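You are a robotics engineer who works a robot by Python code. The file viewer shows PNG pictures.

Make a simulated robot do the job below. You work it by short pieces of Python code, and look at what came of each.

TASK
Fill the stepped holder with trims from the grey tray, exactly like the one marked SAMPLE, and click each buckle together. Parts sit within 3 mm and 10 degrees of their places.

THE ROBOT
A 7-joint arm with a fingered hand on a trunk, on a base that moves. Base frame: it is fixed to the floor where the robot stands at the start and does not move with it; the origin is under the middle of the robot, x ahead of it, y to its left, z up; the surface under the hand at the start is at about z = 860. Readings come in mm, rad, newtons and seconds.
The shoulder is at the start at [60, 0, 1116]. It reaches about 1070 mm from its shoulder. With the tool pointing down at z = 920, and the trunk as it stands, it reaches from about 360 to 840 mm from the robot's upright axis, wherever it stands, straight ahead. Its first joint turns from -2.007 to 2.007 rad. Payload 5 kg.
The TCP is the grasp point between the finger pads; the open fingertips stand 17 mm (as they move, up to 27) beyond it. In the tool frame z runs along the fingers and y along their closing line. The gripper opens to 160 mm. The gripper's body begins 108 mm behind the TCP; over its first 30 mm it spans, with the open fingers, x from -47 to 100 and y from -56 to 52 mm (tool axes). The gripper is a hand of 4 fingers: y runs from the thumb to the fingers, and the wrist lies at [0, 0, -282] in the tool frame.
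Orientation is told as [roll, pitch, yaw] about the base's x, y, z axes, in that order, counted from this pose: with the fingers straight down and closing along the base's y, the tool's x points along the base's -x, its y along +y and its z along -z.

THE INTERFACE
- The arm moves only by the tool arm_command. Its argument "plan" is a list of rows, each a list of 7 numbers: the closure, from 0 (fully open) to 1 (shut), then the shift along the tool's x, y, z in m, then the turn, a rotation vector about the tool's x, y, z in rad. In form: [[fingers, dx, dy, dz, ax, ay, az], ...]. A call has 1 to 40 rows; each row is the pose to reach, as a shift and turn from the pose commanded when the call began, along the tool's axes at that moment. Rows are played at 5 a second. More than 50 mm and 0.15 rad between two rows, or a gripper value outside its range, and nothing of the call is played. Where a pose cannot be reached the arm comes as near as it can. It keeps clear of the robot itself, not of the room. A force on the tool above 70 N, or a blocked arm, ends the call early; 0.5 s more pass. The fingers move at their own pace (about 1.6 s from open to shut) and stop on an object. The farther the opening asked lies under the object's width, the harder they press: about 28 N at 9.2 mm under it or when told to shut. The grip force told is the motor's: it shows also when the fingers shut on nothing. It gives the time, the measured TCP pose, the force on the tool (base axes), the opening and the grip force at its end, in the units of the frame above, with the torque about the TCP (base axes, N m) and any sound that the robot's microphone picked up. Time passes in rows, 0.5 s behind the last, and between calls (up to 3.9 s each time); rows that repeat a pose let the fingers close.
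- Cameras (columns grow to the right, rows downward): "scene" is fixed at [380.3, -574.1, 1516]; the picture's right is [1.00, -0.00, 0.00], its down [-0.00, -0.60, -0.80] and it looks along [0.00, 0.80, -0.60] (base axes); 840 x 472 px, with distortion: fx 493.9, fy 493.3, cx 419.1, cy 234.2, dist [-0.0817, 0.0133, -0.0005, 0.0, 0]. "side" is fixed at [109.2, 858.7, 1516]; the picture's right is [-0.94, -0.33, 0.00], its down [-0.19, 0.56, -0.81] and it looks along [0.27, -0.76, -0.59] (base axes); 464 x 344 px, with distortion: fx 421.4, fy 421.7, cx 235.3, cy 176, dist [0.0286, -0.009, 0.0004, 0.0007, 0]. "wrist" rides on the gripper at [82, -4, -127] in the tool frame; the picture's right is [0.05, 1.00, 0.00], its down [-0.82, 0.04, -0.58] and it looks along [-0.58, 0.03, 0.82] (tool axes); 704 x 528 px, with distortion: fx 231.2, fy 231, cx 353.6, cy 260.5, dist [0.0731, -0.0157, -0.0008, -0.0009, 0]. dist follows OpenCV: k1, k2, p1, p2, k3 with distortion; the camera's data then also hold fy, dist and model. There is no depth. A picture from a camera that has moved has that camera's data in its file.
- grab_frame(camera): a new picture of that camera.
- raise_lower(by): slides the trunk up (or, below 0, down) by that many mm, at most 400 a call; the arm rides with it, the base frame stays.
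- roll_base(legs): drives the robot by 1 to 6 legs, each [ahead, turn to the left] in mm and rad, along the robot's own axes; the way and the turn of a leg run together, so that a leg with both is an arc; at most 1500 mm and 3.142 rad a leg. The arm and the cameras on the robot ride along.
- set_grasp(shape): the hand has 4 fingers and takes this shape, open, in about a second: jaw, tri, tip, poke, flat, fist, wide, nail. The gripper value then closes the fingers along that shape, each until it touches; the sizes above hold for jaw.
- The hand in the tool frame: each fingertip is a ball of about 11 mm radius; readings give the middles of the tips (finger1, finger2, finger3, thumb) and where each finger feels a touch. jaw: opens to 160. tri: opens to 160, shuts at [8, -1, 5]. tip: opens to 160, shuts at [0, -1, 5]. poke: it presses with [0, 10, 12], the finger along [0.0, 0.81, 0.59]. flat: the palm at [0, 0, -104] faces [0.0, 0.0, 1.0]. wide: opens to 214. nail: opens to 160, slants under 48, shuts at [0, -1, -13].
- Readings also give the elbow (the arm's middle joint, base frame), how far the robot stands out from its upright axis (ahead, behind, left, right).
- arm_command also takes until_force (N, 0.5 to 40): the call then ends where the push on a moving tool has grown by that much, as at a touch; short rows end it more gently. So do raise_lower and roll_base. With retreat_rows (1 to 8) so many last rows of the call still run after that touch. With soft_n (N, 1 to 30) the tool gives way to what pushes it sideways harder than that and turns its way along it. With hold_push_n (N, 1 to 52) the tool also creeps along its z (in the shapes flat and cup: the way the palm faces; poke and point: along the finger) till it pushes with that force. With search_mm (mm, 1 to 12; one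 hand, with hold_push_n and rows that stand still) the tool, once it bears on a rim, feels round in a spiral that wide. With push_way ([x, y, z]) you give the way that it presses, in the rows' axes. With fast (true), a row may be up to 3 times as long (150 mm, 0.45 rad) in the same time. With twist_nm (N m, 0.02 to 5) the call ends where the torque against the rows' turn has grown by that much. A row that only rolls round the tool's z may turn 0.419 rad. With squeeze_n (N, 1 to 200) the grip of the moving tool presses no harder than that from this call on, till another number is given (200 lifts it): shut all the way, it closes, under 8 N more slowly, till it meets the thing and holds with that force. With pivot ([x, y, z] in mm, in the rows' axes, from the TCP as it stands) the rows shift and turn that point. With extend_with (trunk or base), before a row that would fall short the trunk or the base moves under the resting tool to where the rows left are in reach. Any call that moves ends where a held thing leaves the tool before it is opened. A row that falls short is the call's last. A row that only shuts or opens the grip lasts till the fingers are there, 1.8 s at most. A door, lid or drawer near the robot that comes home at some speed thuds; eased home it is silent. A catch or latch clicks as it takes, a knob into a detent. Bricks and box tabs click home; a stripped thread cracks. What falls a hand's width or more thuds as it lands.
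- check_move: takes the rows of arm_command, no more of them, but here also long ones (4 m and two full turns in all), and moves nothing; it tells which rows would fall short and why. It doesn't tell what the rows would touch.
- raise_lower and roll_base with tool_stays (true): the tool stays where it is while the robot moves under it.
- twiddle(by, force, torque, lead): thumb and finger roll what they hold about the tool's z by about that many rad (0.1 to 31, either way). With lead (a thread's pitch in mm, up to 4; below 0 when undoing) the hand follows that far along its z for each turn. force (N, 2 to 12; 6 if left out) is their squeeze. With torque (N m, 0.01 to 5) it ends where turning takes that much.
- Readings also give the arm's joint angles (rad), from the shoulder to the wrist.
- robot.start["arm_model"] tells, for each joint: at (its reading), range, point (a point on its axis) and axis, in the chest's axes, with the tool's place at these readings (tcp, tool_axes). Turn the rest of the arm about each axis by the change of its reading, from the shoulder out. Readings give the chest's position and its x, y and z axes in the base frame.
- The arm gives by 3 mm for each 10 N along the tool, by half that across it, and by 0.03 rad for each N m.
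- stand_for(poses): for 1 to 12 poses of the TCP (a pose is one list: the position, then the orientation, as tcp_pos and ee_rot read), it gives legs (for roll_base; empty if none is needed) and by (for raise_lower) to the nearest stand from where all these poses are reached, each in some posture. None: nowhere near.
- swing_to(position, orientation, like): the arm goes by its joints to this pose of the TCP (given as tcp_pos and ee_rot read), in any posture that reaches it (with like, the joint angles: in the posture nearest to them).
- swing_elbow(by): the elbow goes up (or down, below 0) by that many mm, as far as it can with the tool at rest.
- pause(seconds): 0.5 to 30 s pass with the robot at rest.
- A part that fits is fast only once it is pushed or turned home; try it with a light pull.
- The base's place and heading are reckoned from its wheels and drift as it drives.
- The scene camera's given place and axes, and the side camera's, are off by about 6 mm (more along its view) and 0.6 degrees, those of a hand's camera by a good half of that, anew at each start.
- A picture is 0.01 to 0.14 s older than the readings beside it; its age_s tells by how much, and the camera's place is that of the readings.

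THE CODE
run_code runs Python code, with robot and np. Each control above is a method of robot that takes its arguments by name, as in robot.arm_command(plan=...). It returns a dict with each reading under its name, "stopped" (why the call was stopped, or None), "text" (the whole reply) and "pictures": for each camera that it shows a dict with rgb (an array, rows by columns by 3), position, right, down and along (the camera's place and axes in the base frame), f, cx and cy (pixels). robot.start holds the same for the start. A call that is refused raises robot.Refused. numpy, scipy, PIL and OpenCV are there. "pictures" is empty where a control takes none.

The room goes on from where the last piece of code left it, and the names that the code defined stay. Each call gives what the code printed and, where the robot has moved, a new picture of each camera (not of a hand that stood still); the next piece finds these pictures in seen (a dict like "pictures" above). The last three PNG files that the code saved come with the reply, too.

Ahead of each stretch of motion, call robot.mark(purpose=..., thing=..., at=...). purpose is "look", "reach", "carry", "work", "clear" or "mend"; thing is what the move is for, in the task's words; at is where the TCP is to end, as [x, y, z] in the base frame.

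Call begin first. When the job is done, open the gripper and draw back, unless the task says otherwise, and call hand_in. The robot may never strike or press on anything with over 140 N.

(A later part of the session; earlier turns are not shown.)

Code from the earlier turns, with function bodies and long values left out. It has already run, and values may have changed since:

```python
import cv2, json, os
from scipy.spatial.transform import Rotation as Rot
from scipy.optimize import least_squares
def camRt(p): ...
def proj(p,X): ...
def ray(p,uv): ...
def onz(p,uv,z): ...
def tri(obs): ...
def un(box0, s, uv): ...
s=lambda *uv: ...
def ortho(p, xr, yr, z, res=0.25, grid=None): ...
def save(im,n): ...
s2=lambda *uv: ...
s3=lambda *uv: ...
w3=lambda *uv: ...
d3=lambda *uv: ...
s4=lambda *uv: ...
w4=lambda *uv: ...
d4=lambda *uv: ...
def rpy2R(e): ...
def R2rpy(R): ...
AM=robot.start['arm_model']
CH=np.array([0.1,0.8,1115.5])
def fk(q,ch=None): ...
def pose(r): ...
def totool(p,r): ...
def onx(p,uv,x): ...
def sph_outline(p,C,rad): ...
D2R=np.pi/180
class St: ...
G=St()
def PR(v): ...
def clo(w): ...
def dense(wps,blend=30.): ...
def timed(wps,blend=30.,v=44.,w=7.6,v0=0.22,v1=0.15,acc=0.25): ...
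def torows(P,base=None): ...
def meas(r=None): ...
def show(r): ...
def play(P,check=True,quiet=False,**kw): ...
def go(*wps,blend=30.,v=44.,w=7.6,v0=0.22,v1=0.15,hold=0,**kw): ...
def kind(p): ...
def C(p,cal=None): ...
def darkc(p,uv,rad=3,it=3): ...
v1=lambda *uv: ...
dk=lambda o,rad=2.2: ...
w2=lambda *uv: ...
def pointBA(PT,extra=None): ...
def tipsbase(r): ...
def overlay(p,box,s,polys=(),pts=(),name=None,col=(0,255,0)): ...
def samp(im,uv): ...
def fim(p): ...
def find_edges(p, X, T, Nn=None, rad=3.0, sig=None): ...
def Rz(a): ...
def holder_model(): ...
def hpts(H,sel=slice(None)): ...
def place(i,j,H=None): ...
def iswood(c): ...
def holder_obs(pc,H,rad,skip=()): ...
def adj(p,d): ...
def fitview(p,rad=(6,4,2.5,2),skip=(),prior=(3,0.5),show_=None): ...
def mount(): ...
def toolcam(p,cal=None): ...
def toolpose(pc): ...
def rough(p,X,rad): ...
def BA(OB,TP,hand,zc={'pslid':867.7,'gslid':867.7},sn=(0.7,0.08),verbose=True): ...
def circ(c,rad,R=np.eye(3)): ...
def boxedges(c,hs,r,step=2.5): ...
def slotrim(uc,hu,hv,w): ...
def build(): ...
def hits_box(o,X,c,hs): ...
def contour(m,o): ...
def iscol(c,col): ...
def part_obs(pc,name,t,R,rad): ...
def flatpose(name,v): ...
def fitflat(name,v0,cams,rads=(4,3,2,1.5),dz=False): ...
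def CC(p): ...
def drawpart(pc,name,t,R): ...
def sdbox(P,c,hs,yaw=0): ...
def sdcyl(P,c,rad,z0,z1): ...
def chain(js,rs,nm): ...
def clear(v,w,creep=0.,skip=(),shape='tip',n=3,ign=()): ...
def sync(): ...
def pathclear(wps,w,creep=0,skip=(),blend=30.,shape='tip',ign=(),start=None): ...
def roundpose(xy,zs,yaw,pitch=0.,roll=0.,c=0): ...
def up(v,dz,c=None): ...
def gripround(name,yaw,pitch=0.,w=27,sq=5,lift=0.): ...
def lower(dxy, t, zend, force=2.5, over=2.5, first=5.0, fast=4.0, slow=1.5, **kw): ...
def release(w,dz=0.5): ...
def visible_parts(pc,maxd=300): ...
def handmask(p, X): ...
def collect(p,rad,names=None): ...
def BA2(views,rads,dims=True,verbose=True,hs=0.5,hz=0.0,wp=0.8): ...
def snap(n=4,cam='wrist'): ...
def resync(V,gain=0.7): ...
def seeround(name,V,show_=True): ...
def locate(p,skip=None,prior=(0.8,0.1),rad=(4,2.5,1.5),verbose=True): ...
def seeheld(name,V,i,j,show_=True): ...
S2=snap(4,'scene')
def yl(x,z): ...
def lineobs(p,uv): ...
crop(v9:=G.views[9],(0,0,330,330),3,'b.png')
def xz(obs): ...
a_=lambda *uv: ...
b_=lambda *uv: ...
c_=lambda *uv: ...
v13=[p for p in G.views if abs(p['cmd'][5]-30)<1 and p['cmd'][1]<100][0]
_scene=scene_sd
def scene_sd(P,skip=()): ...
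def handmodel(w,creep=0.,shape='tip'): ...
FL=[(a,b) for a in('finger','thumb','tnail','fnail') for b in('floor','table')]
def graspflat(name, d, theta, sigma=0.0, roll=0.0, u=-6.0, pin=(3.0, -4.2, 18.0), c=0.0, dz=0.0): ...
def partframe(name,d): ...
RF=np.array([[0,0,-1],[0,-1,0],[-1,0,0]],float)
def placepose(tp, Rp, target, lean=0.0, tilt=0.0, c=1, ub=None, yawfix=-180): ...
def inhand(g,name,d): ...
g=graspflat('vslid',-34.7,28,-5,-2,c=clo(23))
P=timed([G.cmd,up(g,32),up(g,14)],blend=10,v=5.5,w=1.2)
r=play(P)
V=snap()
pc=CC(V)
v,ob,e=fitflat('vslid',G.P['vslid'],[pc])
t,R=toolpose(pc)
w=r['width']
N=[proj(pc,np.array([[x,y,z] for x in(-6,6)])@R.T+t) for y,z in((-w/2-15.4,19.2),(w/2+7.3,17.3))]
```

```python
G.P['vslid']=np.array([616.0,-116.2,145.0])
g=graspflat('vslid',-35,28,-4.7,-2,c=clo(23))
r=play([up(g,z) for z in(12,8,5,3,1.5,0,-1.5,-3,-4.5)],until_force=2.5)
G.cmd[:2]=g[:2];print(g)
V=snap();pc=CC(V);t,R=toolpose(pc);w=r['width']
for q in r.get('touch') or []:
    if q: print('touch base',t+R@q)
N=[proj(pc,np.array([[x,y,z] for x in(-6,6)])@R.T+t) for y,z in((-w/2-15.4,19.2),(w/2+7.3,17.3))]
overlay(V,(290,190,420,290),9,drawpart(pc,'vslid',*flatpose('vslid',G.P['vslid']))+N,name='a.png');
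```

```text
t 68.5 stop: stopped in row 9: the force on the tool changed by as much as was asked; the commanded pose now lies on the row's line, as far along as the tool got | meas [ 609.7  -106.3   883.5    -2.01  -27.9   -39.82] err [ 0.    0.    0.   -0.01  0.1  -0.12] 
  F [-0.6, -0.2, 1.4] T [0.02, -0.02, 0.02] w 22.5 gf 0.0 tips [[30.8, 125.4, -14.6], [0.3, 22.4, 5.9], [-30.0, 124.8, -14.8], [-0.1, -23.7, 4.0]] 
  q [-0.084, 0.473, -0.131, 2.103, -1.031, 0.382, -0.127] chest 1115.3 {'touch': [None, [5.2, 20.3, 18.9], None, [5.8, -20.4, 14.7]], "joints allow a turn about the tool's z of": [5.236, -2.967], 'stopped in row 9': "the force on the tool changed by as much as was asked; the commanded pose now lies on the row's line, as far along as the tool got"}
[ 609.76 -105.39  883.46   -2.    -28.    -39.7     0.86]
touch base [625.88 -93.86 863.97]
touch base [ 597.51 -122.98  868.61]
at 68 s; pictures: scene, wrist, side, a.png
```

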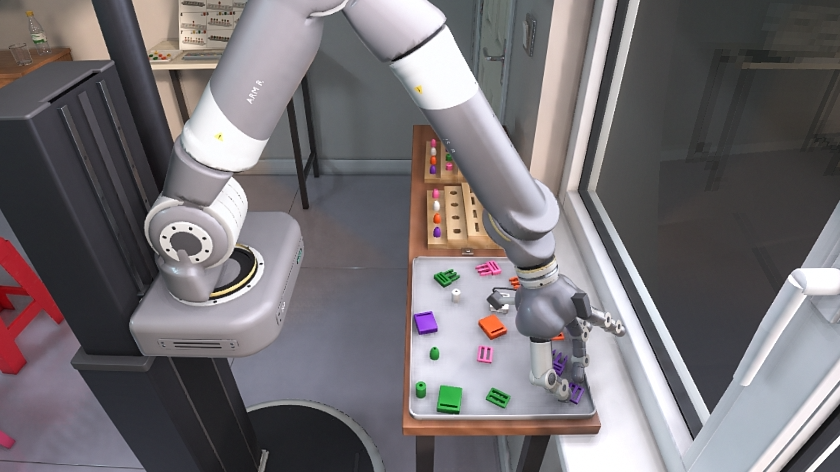

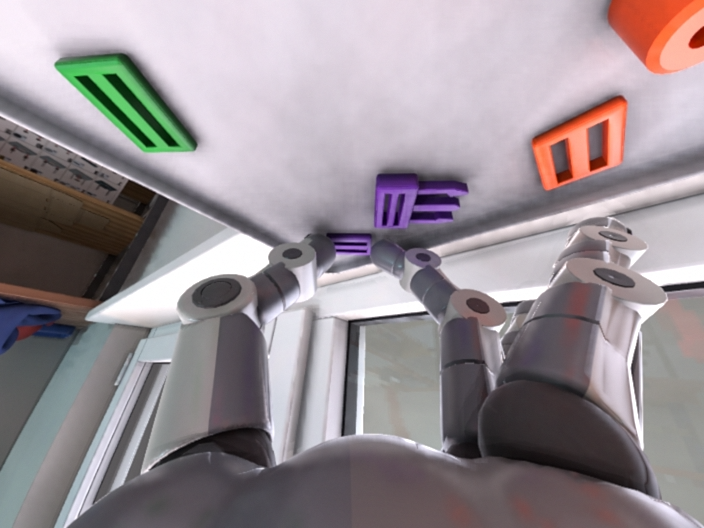

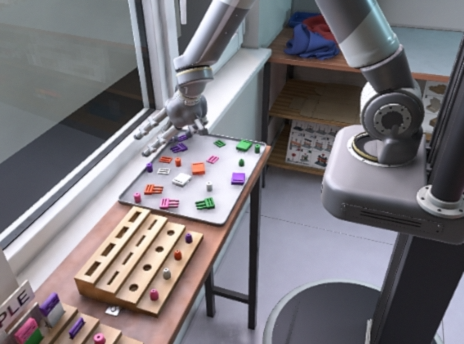

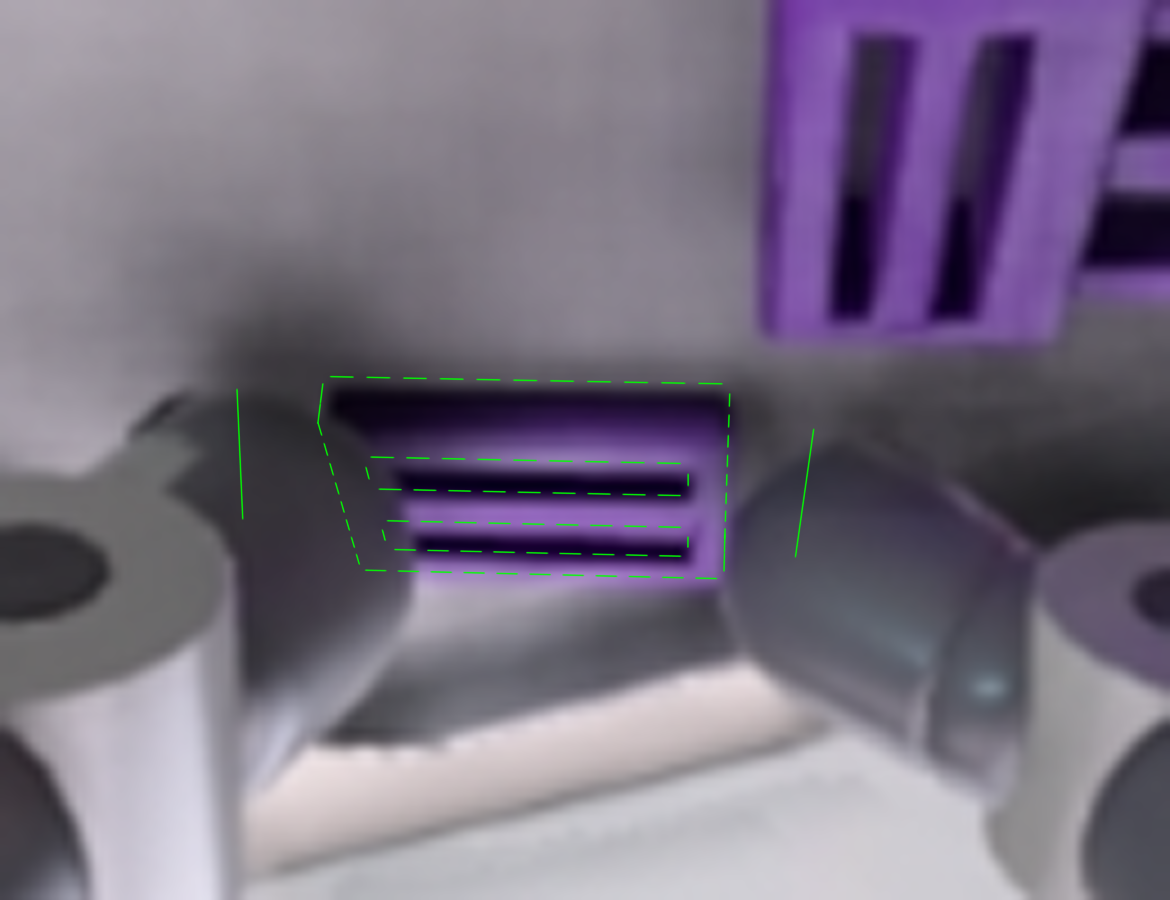

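```python
b=G.cmd.copy();t0,R0_=PR(b);b[3]=0;b[2]+=0.5;b[:3]+=R0_@[0,-1.6,0]
r=play([b,up(b,0,1)],squeeze_n=3)
V=snap();pc=CC(V);t,R=toolpose(pc);w=r['width']
for q in r.get('touch') or []:
    if q: print('touch base',t+R@q)
overlay(V,(290,190,420,290),9,drawpart(pc,'vslid',*flatpose('vslid',G.P['vslid'])),name='a.png');
```

```text
t 70.0 stop: None | meas [ 608.4  -106.6   885.9     0.17  -28.25  -39.82] err [-0.32  0.    1.85  0.17 -0.25 -0.12] 
  F [-0.2, -0.9, 4.3] T [-0.04, 0.0, 0.0] w 5.2 gf 3.1 tips [[30.8, 125.4, -14.6], [0.1, 16.6, 7.0], [-30.0, 124.8, -14.8], [0.2, -15.8, 4.5]] 
  q [-0.079, 0.456, -0.147, 2.131, -1.044, 0.319, -0.098] chest 1115.4 {'touch': [None, [2.7, 15.1, 16.8], None, [6.2, -16.2, 17.2]], "joints allow a turn about the tool's z of": [5.236, -2.967]}
touch base [622.14 -98.84 869.77]
touch base [ 599.9  -121.04  867.7 ]
at 70 s; pictures: scene, wrist, side, a.png
```

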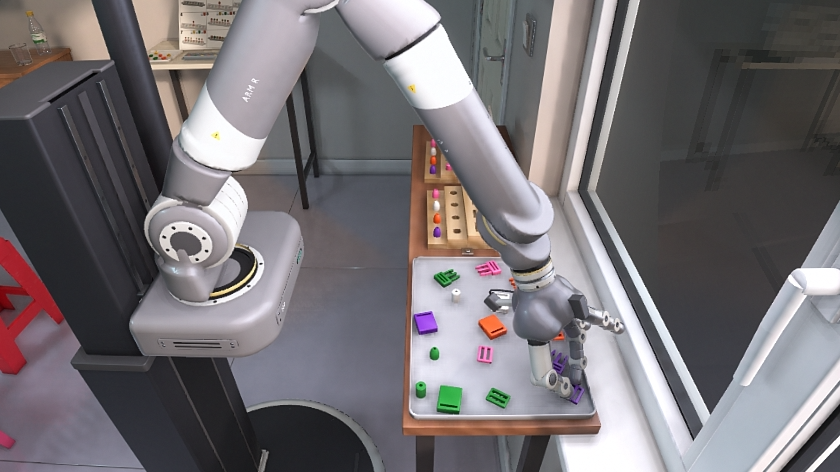

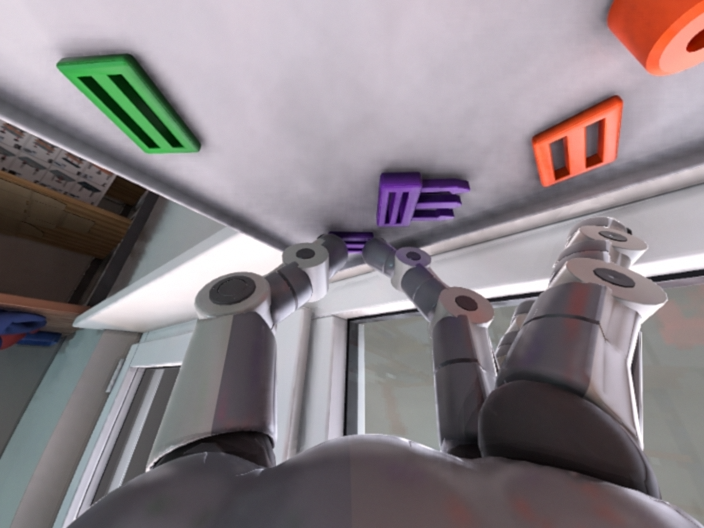

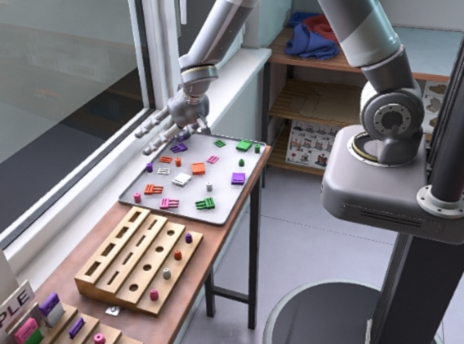

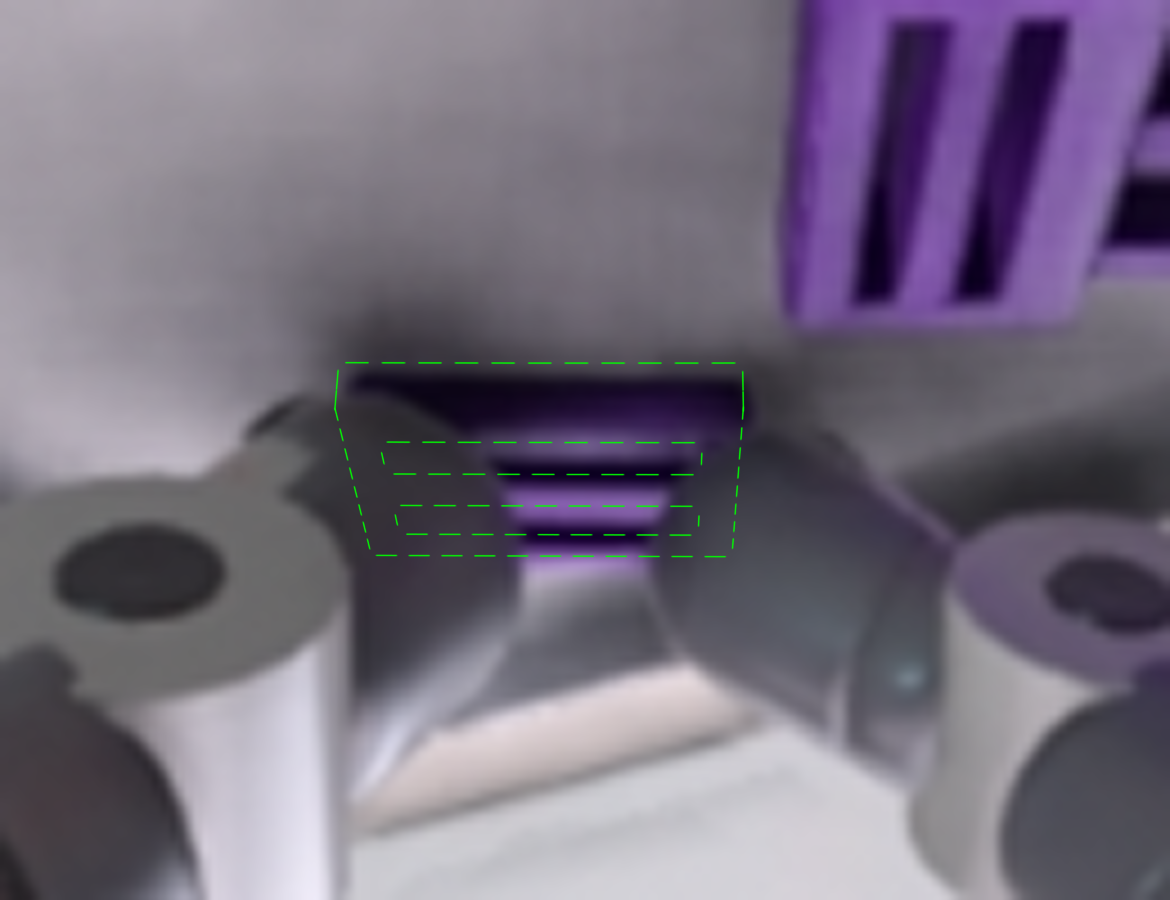

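```python
robot.mark(purpose='carry',thing='purple slider',at=[490,280,925])
b=G.cmd.copy()
r=play([up(b,z) for z in(1.5,4,9,16,24,30)])
V=snap();pc=CC(V);t,R=toolpose(pc)
overlay(V,(290,190,420,290),9,name='a.png');
```

```text
t 71.5 stop: None | meas [ 609.4  -105.9   915.2     0.17  -28.13  -39.82] err [ 0.68  0.7   1.15  0.17 -0.13 -0.12] 
  F [0.6, 0.8, 0.1] T [0.04, -0.02, -0.02] w 7.4 gf 3.0 tips [[29.4, 117.0, -7.2], [0.8, 14.9, 7.2], [-30.1, 110.4, -4.0], [0.4, -16.7, 4.7]] 
  q [-0.014, 0.393, -0.072, 2.122, -0.969, 0.394, -0.237] chest 1115.3 {'touch': [None, [0.9, 12.5, 19.2], None, [5.9, -18.4, 18.4]], "joints allow a turn about the tool's z of": [5.236, -2.967]}
at 72 s; pictures: scene, wrist, side, a.png
```

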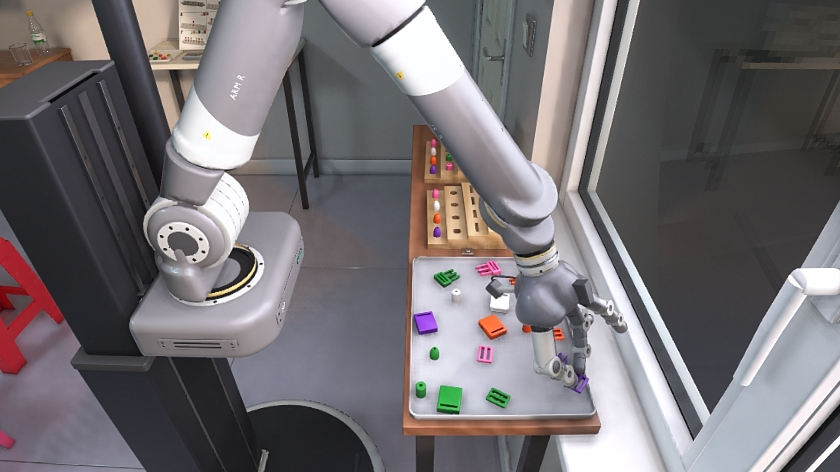

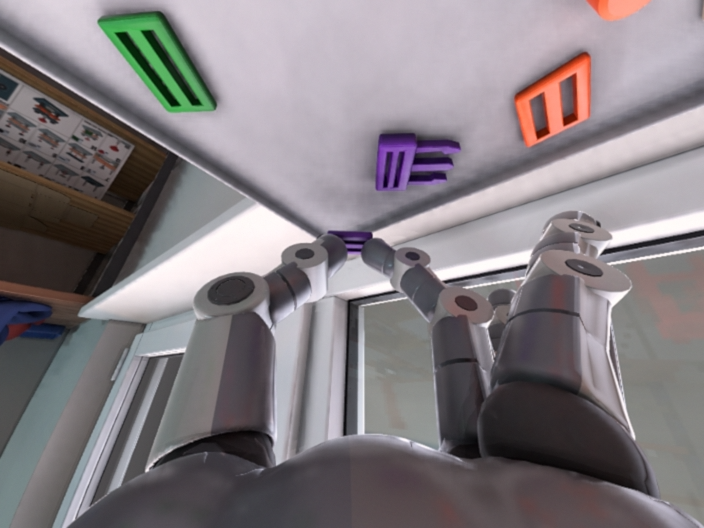

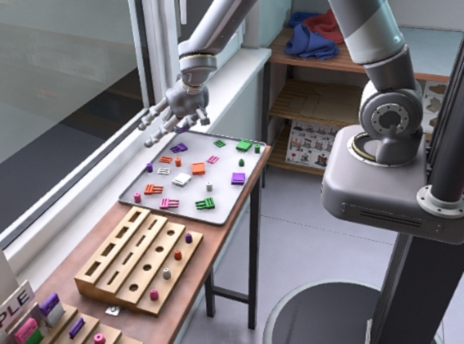

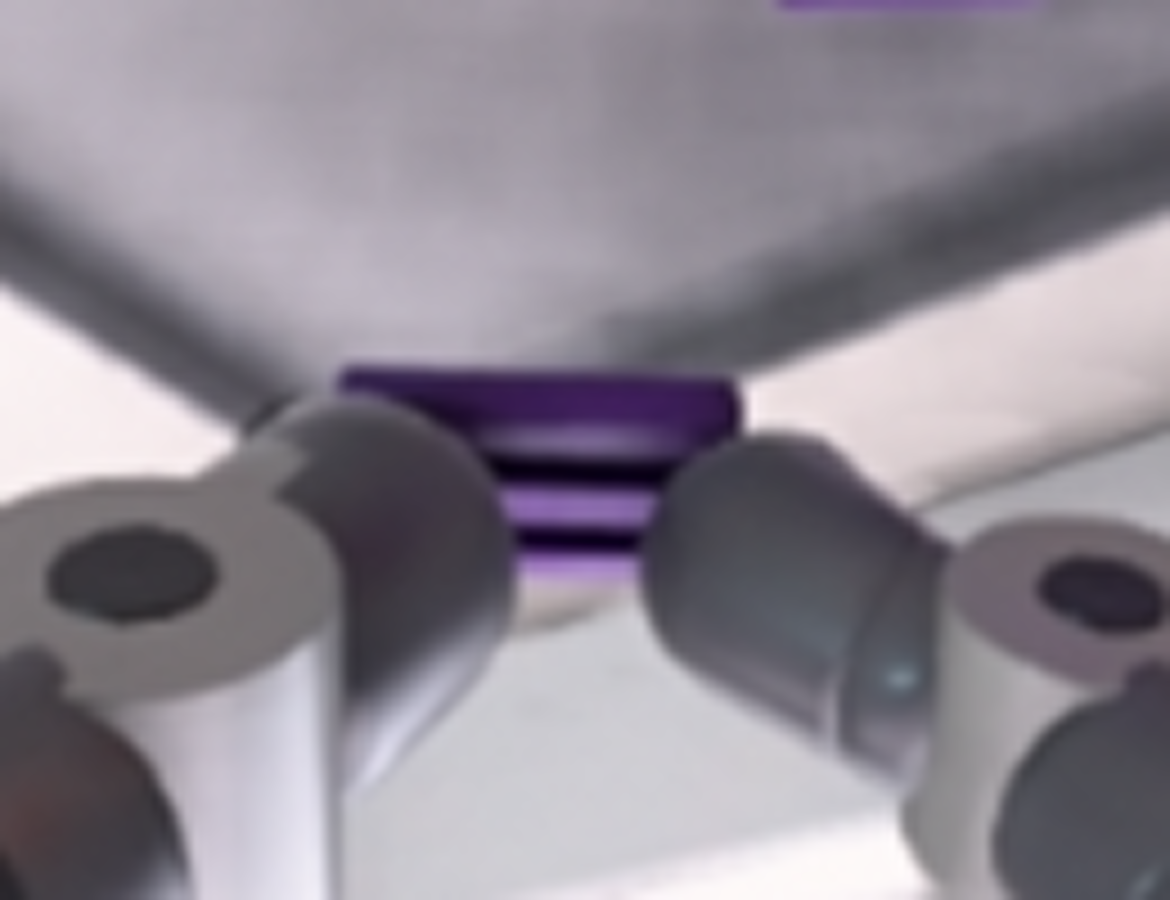

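```python
def pmask(p,X,r,margin=0.5):
    # sight lines blocked by the visible fingertips/links (any camera)
    pc=CC(p);t,R=pose(r);f=r['fingertips'];w=f[1][1]-f[3][1]-23.3;creep=np.clip((124-f[0][1])/24,0,1)
    P,rd,nm=handmodel(w,creep);nm=np.array(nm);P=P.copy();rd=rd.copy();dy=(f[1][1]+f[3][1])/2+1.6
    P[np.isin(nm,['finger','thumb']),1]+=dy
    keep=~np.isin(nm,['tnail','fnail']+(['cam','wrist'] if kind(p)=='wrist' else []));P=P[keep];rd=rd[keep]
    if kind(p)=='wrist': t,R=toolpose(pc)
    P=P@R.T+t-pc['position'];v=X-pc['position'];L=np.linalg.norm(v,axis=1);v=v/L[:,None]
    s_=v@P.T;dd=np.sqrt(np.maximum((P**2).sum(1)[None]-s_**2,0))
    return ((dd<rd[None]+margin)&(s_>0)&(s_<L[:,None])).any(1)
def fithand(name,tp0,Rp0,views,rads=(3,2,1.5),sp=(1.5,1.5,1.5),sr=(3,4,4),name_png='a.png',zoom=8,verbose=True):
    # views: list of (picture, reading); part pose in tool frame; priors along the part's u,v,w
    x=np.zeros(6+3*len(views))
    def ps(x): return tp0+Rp0@x[:3],Rp0@Rot.from_rotvec(x[3:6]*D2R).as_matrix()
    TT=[(toolpose(CC(p)) if kind(p)=='wrist' else (toolpose(CC(w_)))) for p,w_ in views];cs=[CC(p) for p,_ in views]
    def wp(x,i):
        tp,Rp=ps(x);t,R=TT[i];return t+R@tp+(0 if kind(views[i][0])=='wrist' else x[6+3*i:9+3*i]),R@Rp
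    for rd in rads:
        ob=[]
        for i,(p,w_) in enumerate(views):
            t,R=wp(x,i);X,uv,n=part_obs(cs[i],name,t,R,rd if kind(p)=='wrist' else min(rd,2))
            ok=~pmask(p,X@R.T+t,w_['r']) if len(X) else np.zeros(0,bool);ob.append((X[ok],uv[ok],n[ok]))
        def f(x):
            o=[]
            for i,(X,uv,n) in enumerate(ob):
                if len(X): t,R=wp(x,i);o.append(((proj(cs[i],X@R.T+t)-uv)*n).sum(1)/0.55)
            return np.concatenate(o+[x[:3]/sp,x[3:6]/sr,x[6:]/1.5])
        s_=least_squares(f,x,loss='cauchy',f_scale=1.0);x=s_.x
    sd=np.sqrt(np.diag(np.linalg.inv(s_.jac.T@s_.jac)))
    if verbose: print('in-hand change',x[:6],'sd',sd[:6],'n',[len(o[0]) for o in ob],'cam off',x[9:])
    ims=[]
    for i,(p,w_) in enumerate(views):
        t,R=wp(x,i);uv=proj(cs[i],t);h=(45 if kind(p)=='wrist' else 22);z=zoom*(1 if kind(p)=='wrist' else 45/22)*0.75
        im=overlay(p,(uv[0]-h,uv[1]-h,uv[0]+h,uv[1]+h),z,drawpart(cs[i],name,t,R));ims.append(cv2.resize(im,(int(90*zoom*.75),)*2))
    if name_png: save(np.hstack(ims),name_png)
    return ps(x)
def hand_angles(Rp):
    # hand orientation relative to the part as roll,pitch,skew
    return R2rpy(Rp.T)/D2R
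S2=snap(4,'scene');D2=snap(4,'side')
gg=np.r_[meas(G.log[-2][2]),1];gg[2]=885.3
tp0,Rp0=inhand(gg,'vslid',-35);tp0=tp0+[0,-0.5,1.0];print(tp0,hand_angles(Rp0))
tp,Rp=fithand('vslid',tp0,Rp0,[(V,V),(S2,V),(D2,V)]);print(tp,hand_angles(Rp))
for q in r['touch']:
    if q: print('touch in part',Rp.T@(q-tp))
```

```text
[-1.74 -3.07 23.08] [  0.17 -28.25  -4.82]
in-hand change [ 0.71  0.2   1.18 -0.33 -3.84 -4.36] sd [1.04 0.28 0.61 1.04 1.13 1.33] n [33, 30, 13] cam off [ 0.85 -0.27 -0.05 -0.33  0.22 -3.04]
[-2.9  -2.81 22.37] [  0.34 -24.4   -0.53]
touch in part [-4.67 15.33  1.4 ]
touch in part [ -9.76 -15.53  -0.1 ]
at 72 s; pictures: a.png
```

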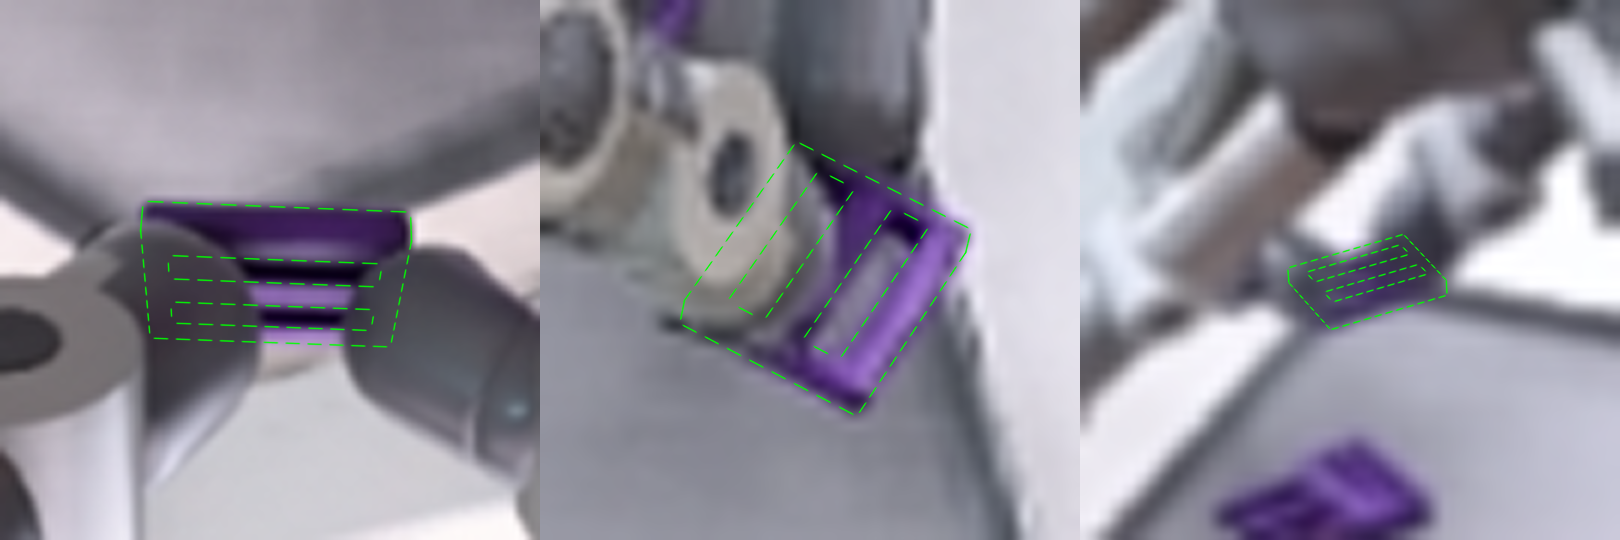

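```python
G.held=('vslid',tp,Rp);del G.P['vslid']
p=placepose(tp,Rp,place(2,0)+[0,0,12],ub=11.85);print(p,clear(up(p,-18),8,1,n=4))
wps=[up(G.cmd,55),[530,120,1010,0,25,-125,1],up(p,55),p]
print(pathclear(wps,8,1,blend=50))
P=timed([G.cmd]+wps,50,v=40,w=7);print(len(P));print(robot.check_move(plan=torows(P))['text'])
```

```text
[ 479.77  279.31  932.45   -0.95   65.6  -181.3     1.  ] [(4.4, 'tnail', 'step2'), (11.4, 'idle-', 'floor'), (14.7, 'idle-', 'gplug'), (15.1, 'idle-', 'pplug')]
((17.5, 'idle+', 'rim'), [609.0, -107.0, 914.0, 0.0, -28.0, -40.0])
30
would fall short: row 23, 24, 25, 26, 27, 28, 29, 30 (row 23: joint 4, 5 at its end (1 is at the shoulder); short by 15.0 mm and 0.105 rad; another posture of the arm reaches the last pose; with extend_with the robot looks for a place from which the rows are in reach)
fingertips at the last pose, as now bent (base frame): [[485.0, 161.0, 963.0], [487.0, 263.0, 930.0], [464.0, 169.0, 907.0], [484.0, 295.0, 932.0]]
at 72 s; pictures: scene, wrist, side
```

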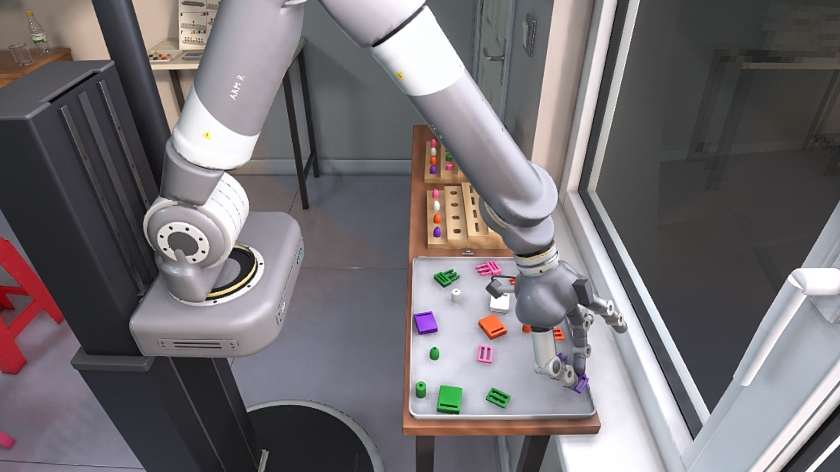

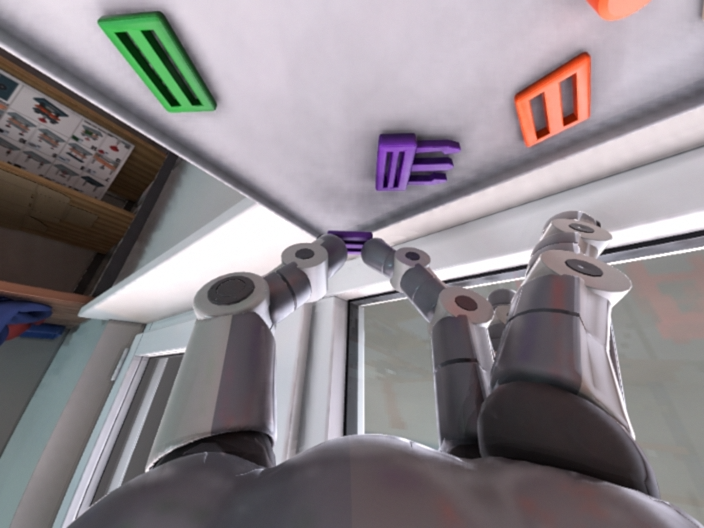

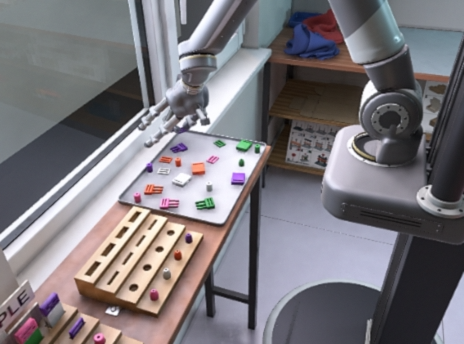

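```python
LO=np.array(AM['range'])[:,0];HI=np.array(AM['range'])[:,1]
def ik(v,q0,ch=None,it=60,null=None):
    t,R=PR(v);q=np.array(q0,float)
    for i in range(it):
        p,Rr,pts_,ax=fk(q,ch);e=np.r_[(t-p)/300,Rot.from_matrix(R@Rr.T).as_rotvec()]
        J=np.vstack([np.cross(ax,p-pts_).T/300,ax.T])
        if np.linalg.norm(e)<2e-4 and (null is None or i>8): break
        Ji=J.T@np.linalg.inv(J@J.T+1e-4*np.eye(6));dq=Ji@e
        if null is not None and i<8: dq+=(np.eye(7)-Ji@J)@null(q)
        q=np.clip(q+dq*min(1,0.4/np.abs(dq).max()),LO,HI)
    return q,np.linalg.norm(e),pts_
rng=np.random.default_rng(0)
def sols(v,ch,n=40):
    out=[]
    for i in range(n):
        q,e,pp=ik(v,rng.uniform(LO,HI)*[.6,.5,.6,1,1,.6,1],ch)
        if e<1e-3: out.append((q,pp[3]))
    return out
for dz,dx in((0,0),(150,0),(0,-120)):
    ch=CH+[dx,0,dz];print('trunk',dz,'base',dx)
    for q,el in sorted(sols(up(p,-18),ch),key=lambda a:(np.sign(a[0][5]),a[0][2]))[::3]: print('   ',q,el)
print(robot.stand_for(poses=[[*up(p,-18)[:3],*(p[3:6]*D2R)]])['text'])
```

```text
trunk 0 base 0
    [-1.95  0.92 -0.94  2.46  1.16 -0.57  2.09] [ -30.81  310.77 1331.91]
    [-0.28  0.79  0.78  2.46  1.56 -1.86  1.8 ] [ 334.66  108.88 1368.81]
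    [-0.22  0.84  0.85  2.46  1.57 -1.93  1.8 ] [ 350.92   95.44 1355.72]
    [-0.17  0.88  0.9   2.46  1.58 -1.99  1.8 ] [ 363.42   84.6  1343.99]
    [ 0.16  1.45  1.25  2.46  1.83 -2.86  1.95] [ 446.66  -22.46 1150.88]
    [-0.73  0.61  0.32  2.46 -2.51  1.48 -2.18] [ 239.02  177.73 1412.  ]
    [-0.19  0.86  0.88  2.46 -2.86  1.98 -2.64] [ 359.64   87.93 1347.7 ]
trunk 150 base 0
    [-1.84  1.33 -0.69  2.27  1.2  -0.65  2.43] [ -19.32  376.25 1327.68]
    [-1.32  1.08 -0.25  2.27  1.38 -1.21  2.22] [ 157.16  346.43 1414.75]
    [-0.69  1.1   0.31  2.27  1.44 -1.79  2.11] [ 330.15  240.86 1409.11]
    [-0.57  1.14  0.41  2.27  1.44 -1.91  2.1 ] [ 359.21  212.47 1395.55]
    [-0.17  1.39  0.75  2.27  1.44 -2.37  2.02] [ 435.89   92.32 1305.54]
    [-0.65  1.11  0.35  2.27 -2.86  1.84 -2.19] [ 341.29  230.54 1404.54]
    [-0.2   1.36  0.72  2.27  2.86  2.33 -2.84] [ 431.55  103.91 1316.34]
    [-0.2   1.36  0.72  2.27  2.86  2.33 -2.84] [ 431.56  103.9  1316.34]
trunk 0 base -120
    [-1.85  1.37 -1.23  2.25 -0.03 -0.4  -3.  ] [-128.84  377.64 1181.65]
    [-1.    0.66 -0.24  2.25  1.16 -1.02  1.74] [  91.65  220.26 1398.49]
    [-0.76  0.64  0.02  2.25  1.2  -1.16  1.67] [ 130.36  182.18 1402.07]
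    [-0.25  0.74  0.57  2.25  1.25 -1.47  1.54] [ 211.97   92.34 1378.07]
    [ 0.05  0.95  0.91  2.25  1.27 -1.74  1.44] [ 269.46   17.08 1321.66]
    [ 0.41  2.05  1.55  2.25  0.89 -2.41  0.75] [ 270.84 -100.62  937.95]
    [-1.75  1.14 -1.09  2.25 -2.86  0.44 -0.75] [ -89.11  360.92 1259.09]
    [-0.98  0.65 -0.21  2.25 -2.53  1.03 -1.96] [  95.58  216.52 1399.23]
legs: []
by: 0.0
at 72 s; pictures: scene, wrist, side
```

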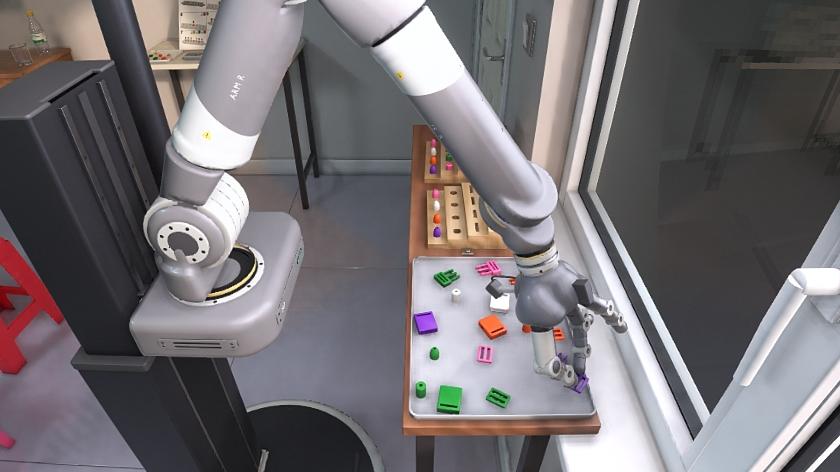

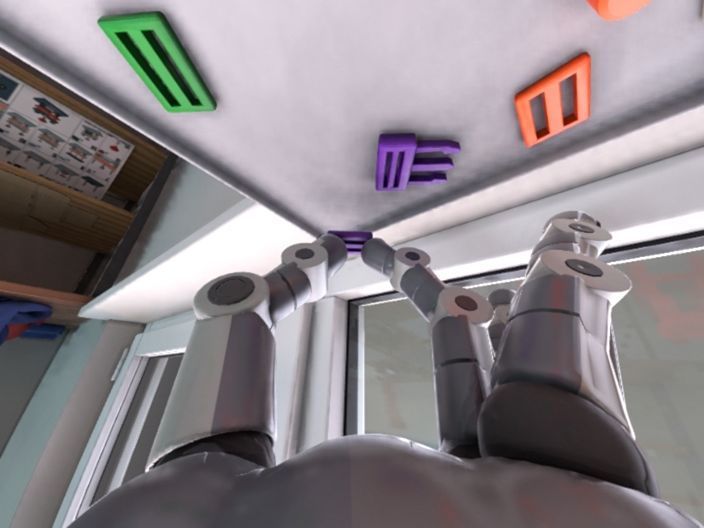

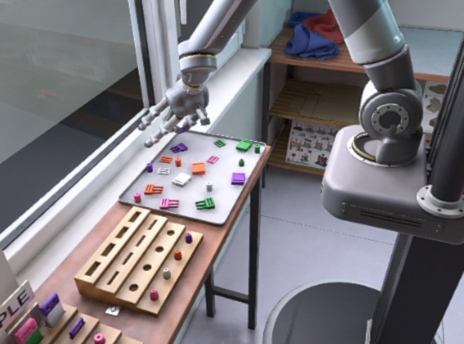

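```python
def chest(): return np.array([0.1,0.8,G.last['chest position'][2]+0.5])
def ikq3(v,q0,q3):
    q=np.array(q0,float)
    for k in range(4):
        q,e,pp=ik(v,q,chest(),null=lambda q:np.array([0,0,(q3-q[2])*1.5,0,0,0,0]))
    return q,e,pp
def simswing(q0,q1,w,creep,n=25,skip=()):
    out=[];T=[]
    for s_ in np.linspace(0,1,n):
        t,R,pp,_=fk(q0+(q1-q0)*s_,chest());v=np.r_[t,R2rpy(R)/D2R];out.append((clear(v,w,creep,skip,n=1)[0],np.round(t).tolist()));T.append(t)
    T=np.array(T);d=T[-1]-T[0];d/=np.linalg.norm(d);dev=np.linalg.norm((T-T[0])-np.outer((T-T[0])@d,d),axis=1).max()
    return min(out),'dev',round(dev),'zmin',round(T[:,2].min()),'zmax',round(T[:,2].max()),'xmax',round(T[:,0].max())
a=up(G.cmd,65);qa,e,_=ik(a,G.last['joint angles'],chest());print(qa)
for q3 in(-0.6,-0.3,0,0.3):
    qb,e,pp=ikq3(up(p,50),[-1,0.7,0,2.4,1.3,-1.3,2],q3);print(qb,round(e,4),pp[3],simswing(qa,qb,8,1))
# does a plain row path along the joint line work as well?
qb,e,pp=ikq3(up(p,50),[-1,0.7,0,2.4,1.3,-1.3,2],-0.3)
def jpath(q0,q1,ref,c,n=14):
    W=[];prev=np.array(ref[3:6])
    for s_ in np.linspace(0,1,n)[1:]:
        t,R,_,_=fk(q0+(q1-q0)*s_,chest());e=R2rpy(R)/D2R;e+=360*np.round((prev-e)/360);prev=e;W.append([*t,*e,c])
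    return W
W=jpath(qa,qb,a,1);print(np.round(np.array(W)[:,:6]))
P=timed([G.cmd,a]+W[:-1]+[up(p,50),p],20,v=42,w=7.5);print(len(P));print(robot.check_move(plan=torows(P[:40]))['text'])
```

```text
[ 0.1   0.27  0.06  2.09 -0.84  0.56 -0.5 ]
[-1.61  0.43 -0.6   2.49  1.46 -0.94  1.63] 0.0 [  74.48  192.15 1454.05] (((-4.1, 'tnail', 'step3'), [562.0, 274.0, 930.0]), 'dev', 97, 'zmin', 927, 'zmax', 982, 'xmax', 613)
[-1.33  0.38 -0.3   2.49  1.49 -1.08  1.62] 0.0 [ 113.82  169.7  1461.96] (((17.9, 'tnail', 'step3'), [571.0, 286.0, 950.0]), 'dev', 101, 'zmin', 943, 'zmax', 982, 'xmax', 617)
[-1.04  0.36 -0.    2.49  1.52 -1.19  1.61] 0.0 [ 147.34  150.29 1464.06] (((31.2, 'thumb', 'step3'), [598.0, 252.0, 957.0]), 'dev', 106, 'zmin', 950, 'zmax', 982, 'xmax', 621)
[-0.76  0.38  0.3   2.49  1.54 -1.31  1.6 ] 0.0 [ 180.74  130.69 1461.95] (((38.9, 'thumb', 'step3'), [604.0, 259.0, 964.0]), 'dev', 113, 'zmin', 953, 'zmax', 982, 'xmax', 624)
[[ 616.  -31.  962.   12.  -24.  -50.]
 [ 617.   39.  951.   22.  -17.  -60.]
 [ 615.  103.  945.   29.   -8.  -69.]
 [ 609.  159.  943.   33.    1.  -77.]
 [ 601.  206.  943.   36.   10.  -84.]
 [ 590.  244.  945.   37.   19.  -92.]
 [ 579.  274.  948.   37.   28. -101.]
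 [ 566.  294.  952.   35.   36. -111.]
 [ 552.  305.  956.   32.   44. -122.]
 [ 536.  309.  960.   27.   51. -134.]
 [ 519.  305.  966.   20.   56. -148.]
 [ 500.  295.  973.   11.   61. -163.]
 [ 480.  279.  982.   -1.   66. -181.]]
27
every row is in reach
fingertips at the last pose, as now bent (base frame): [[485.0, 161.0, 963.0], [487.0, 263.0, 930.0], [464.0, 169.0, 907.0], [484.0, 295.0, 932.0]]
at 72 s; pictures: scene, wrist, side
```

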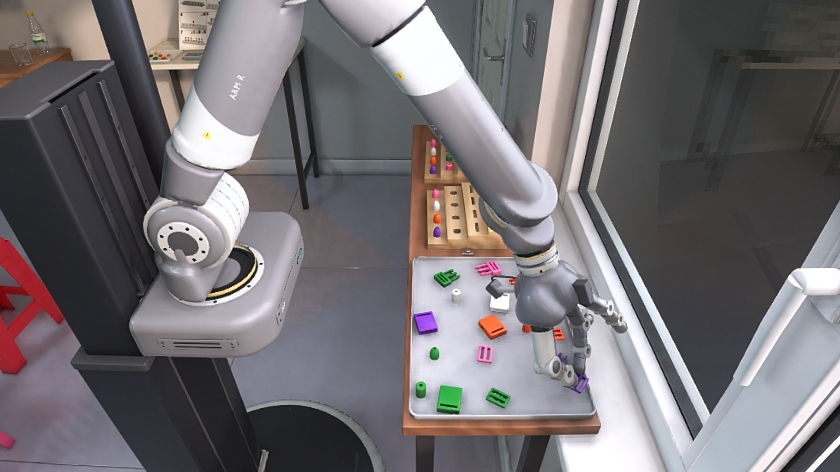

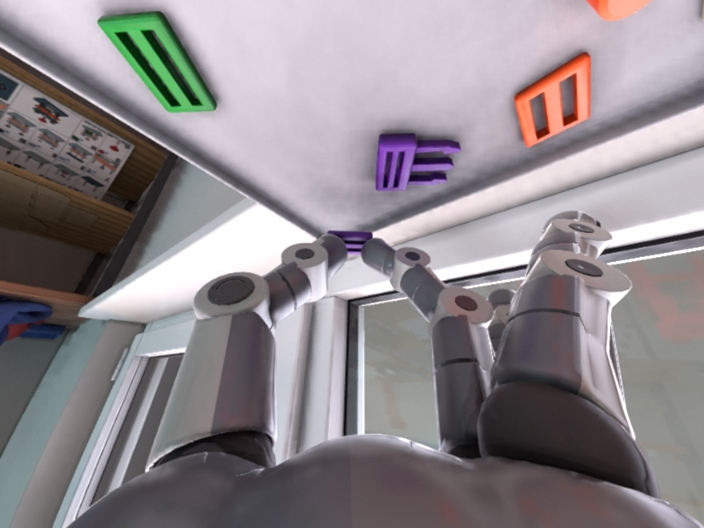

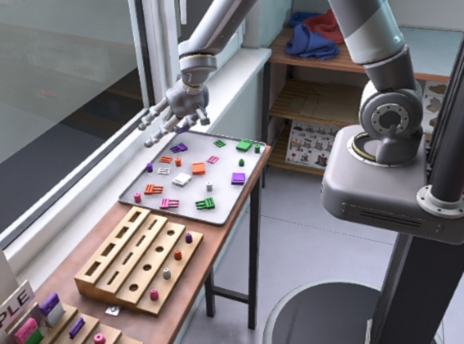

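```python
def rowsclear(P,w,creep,skip=(),ign=()):
    return min((clear(v,w,creep,skip,n=1,ign=ign)[0],np.round(v[:3]).tolist()) for v in P)
qb,e,pp=ikq3(up(p,50),[-1,0.7,0,2.4,1.3,-1.3,2],0.1)
W=jpath(qa,qb,a,1)
P=timed([G.cmd,a]+W[:-1]+[up(p,50),p],20,v=38,w=6.5);print(len(P),rowsclear(P[3:],8,1))
robot.mark(purpose='carry',thing='purple slider',at=up(p,-20)[:3].tolist())
r=play(P)
V=snap();S2=snap(4,'scene');D2=snap(4,'side');pc,t,R=locate(V)
tp,Rp=fithand('vslid',tp,Rp,[(V,V),(S2,V),(D2,V)],sp=(1,1,1),sr=(2,3,2));print(tp,hand_angles(Rp))
overlay(V,(200,130,500,330),4.5,drawpart(pc,'vslid',t+R@tp,R@Rp),V['ob'],name='b.png');
```

```text
31 ((22.4, 'tnail', 'step2'), [480.0, 279.0, 932.0])
t 78.1 stop: None | meas [ 480.7   278.6   933.3    -0.97   65.55 -181.29] err [ 0.93 -0.71  0.85 -0.03 -0.05  0.01] 
  F [0.0, -0.2, -0.6] T [0.01, 0.05, 0.0] w 7.3 gf 3.2 tips [[29.4, 117.0, -7.2], [0.8, 14.9, 7.2], [-30.1, 110.4, -4.0], [0.4, -16.7, 4.7]] 
  q [-0.932, 0.518, 0.108, 2.473, 1.471, -1.319, 1.773] chest 1115.3 {'touch': [None, [1.6, 12.5, 20.1], None, [3.3, -19.4, 18.8]], "joints allow a turn about the tool's z of": [1.222, -4.712]}
view fit [ 1.   -0.71  0.18 -0.07 -0.17 -0.12] n 298 med 0.19 tool [482.07 277.66 933.96] [ -0.85  65.74 178.68] minus cmd [ 2.3  -1.66  1.51]
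in-hand change [-0.54 -0.14 -1.1   0.38  5.83 -0.14] sd [1.   0.33 0.88 1.08 3.12 1.54] n [16, 19, 7] cam off [ 0.05  0.41  0.7   0.19  1.52 -0.87]
[-1.96 -2.96 23.16] [ -0.05 -30.23  -0.21]
at 78 s; pictures: scene, wrist, side, a.png, b.png
```

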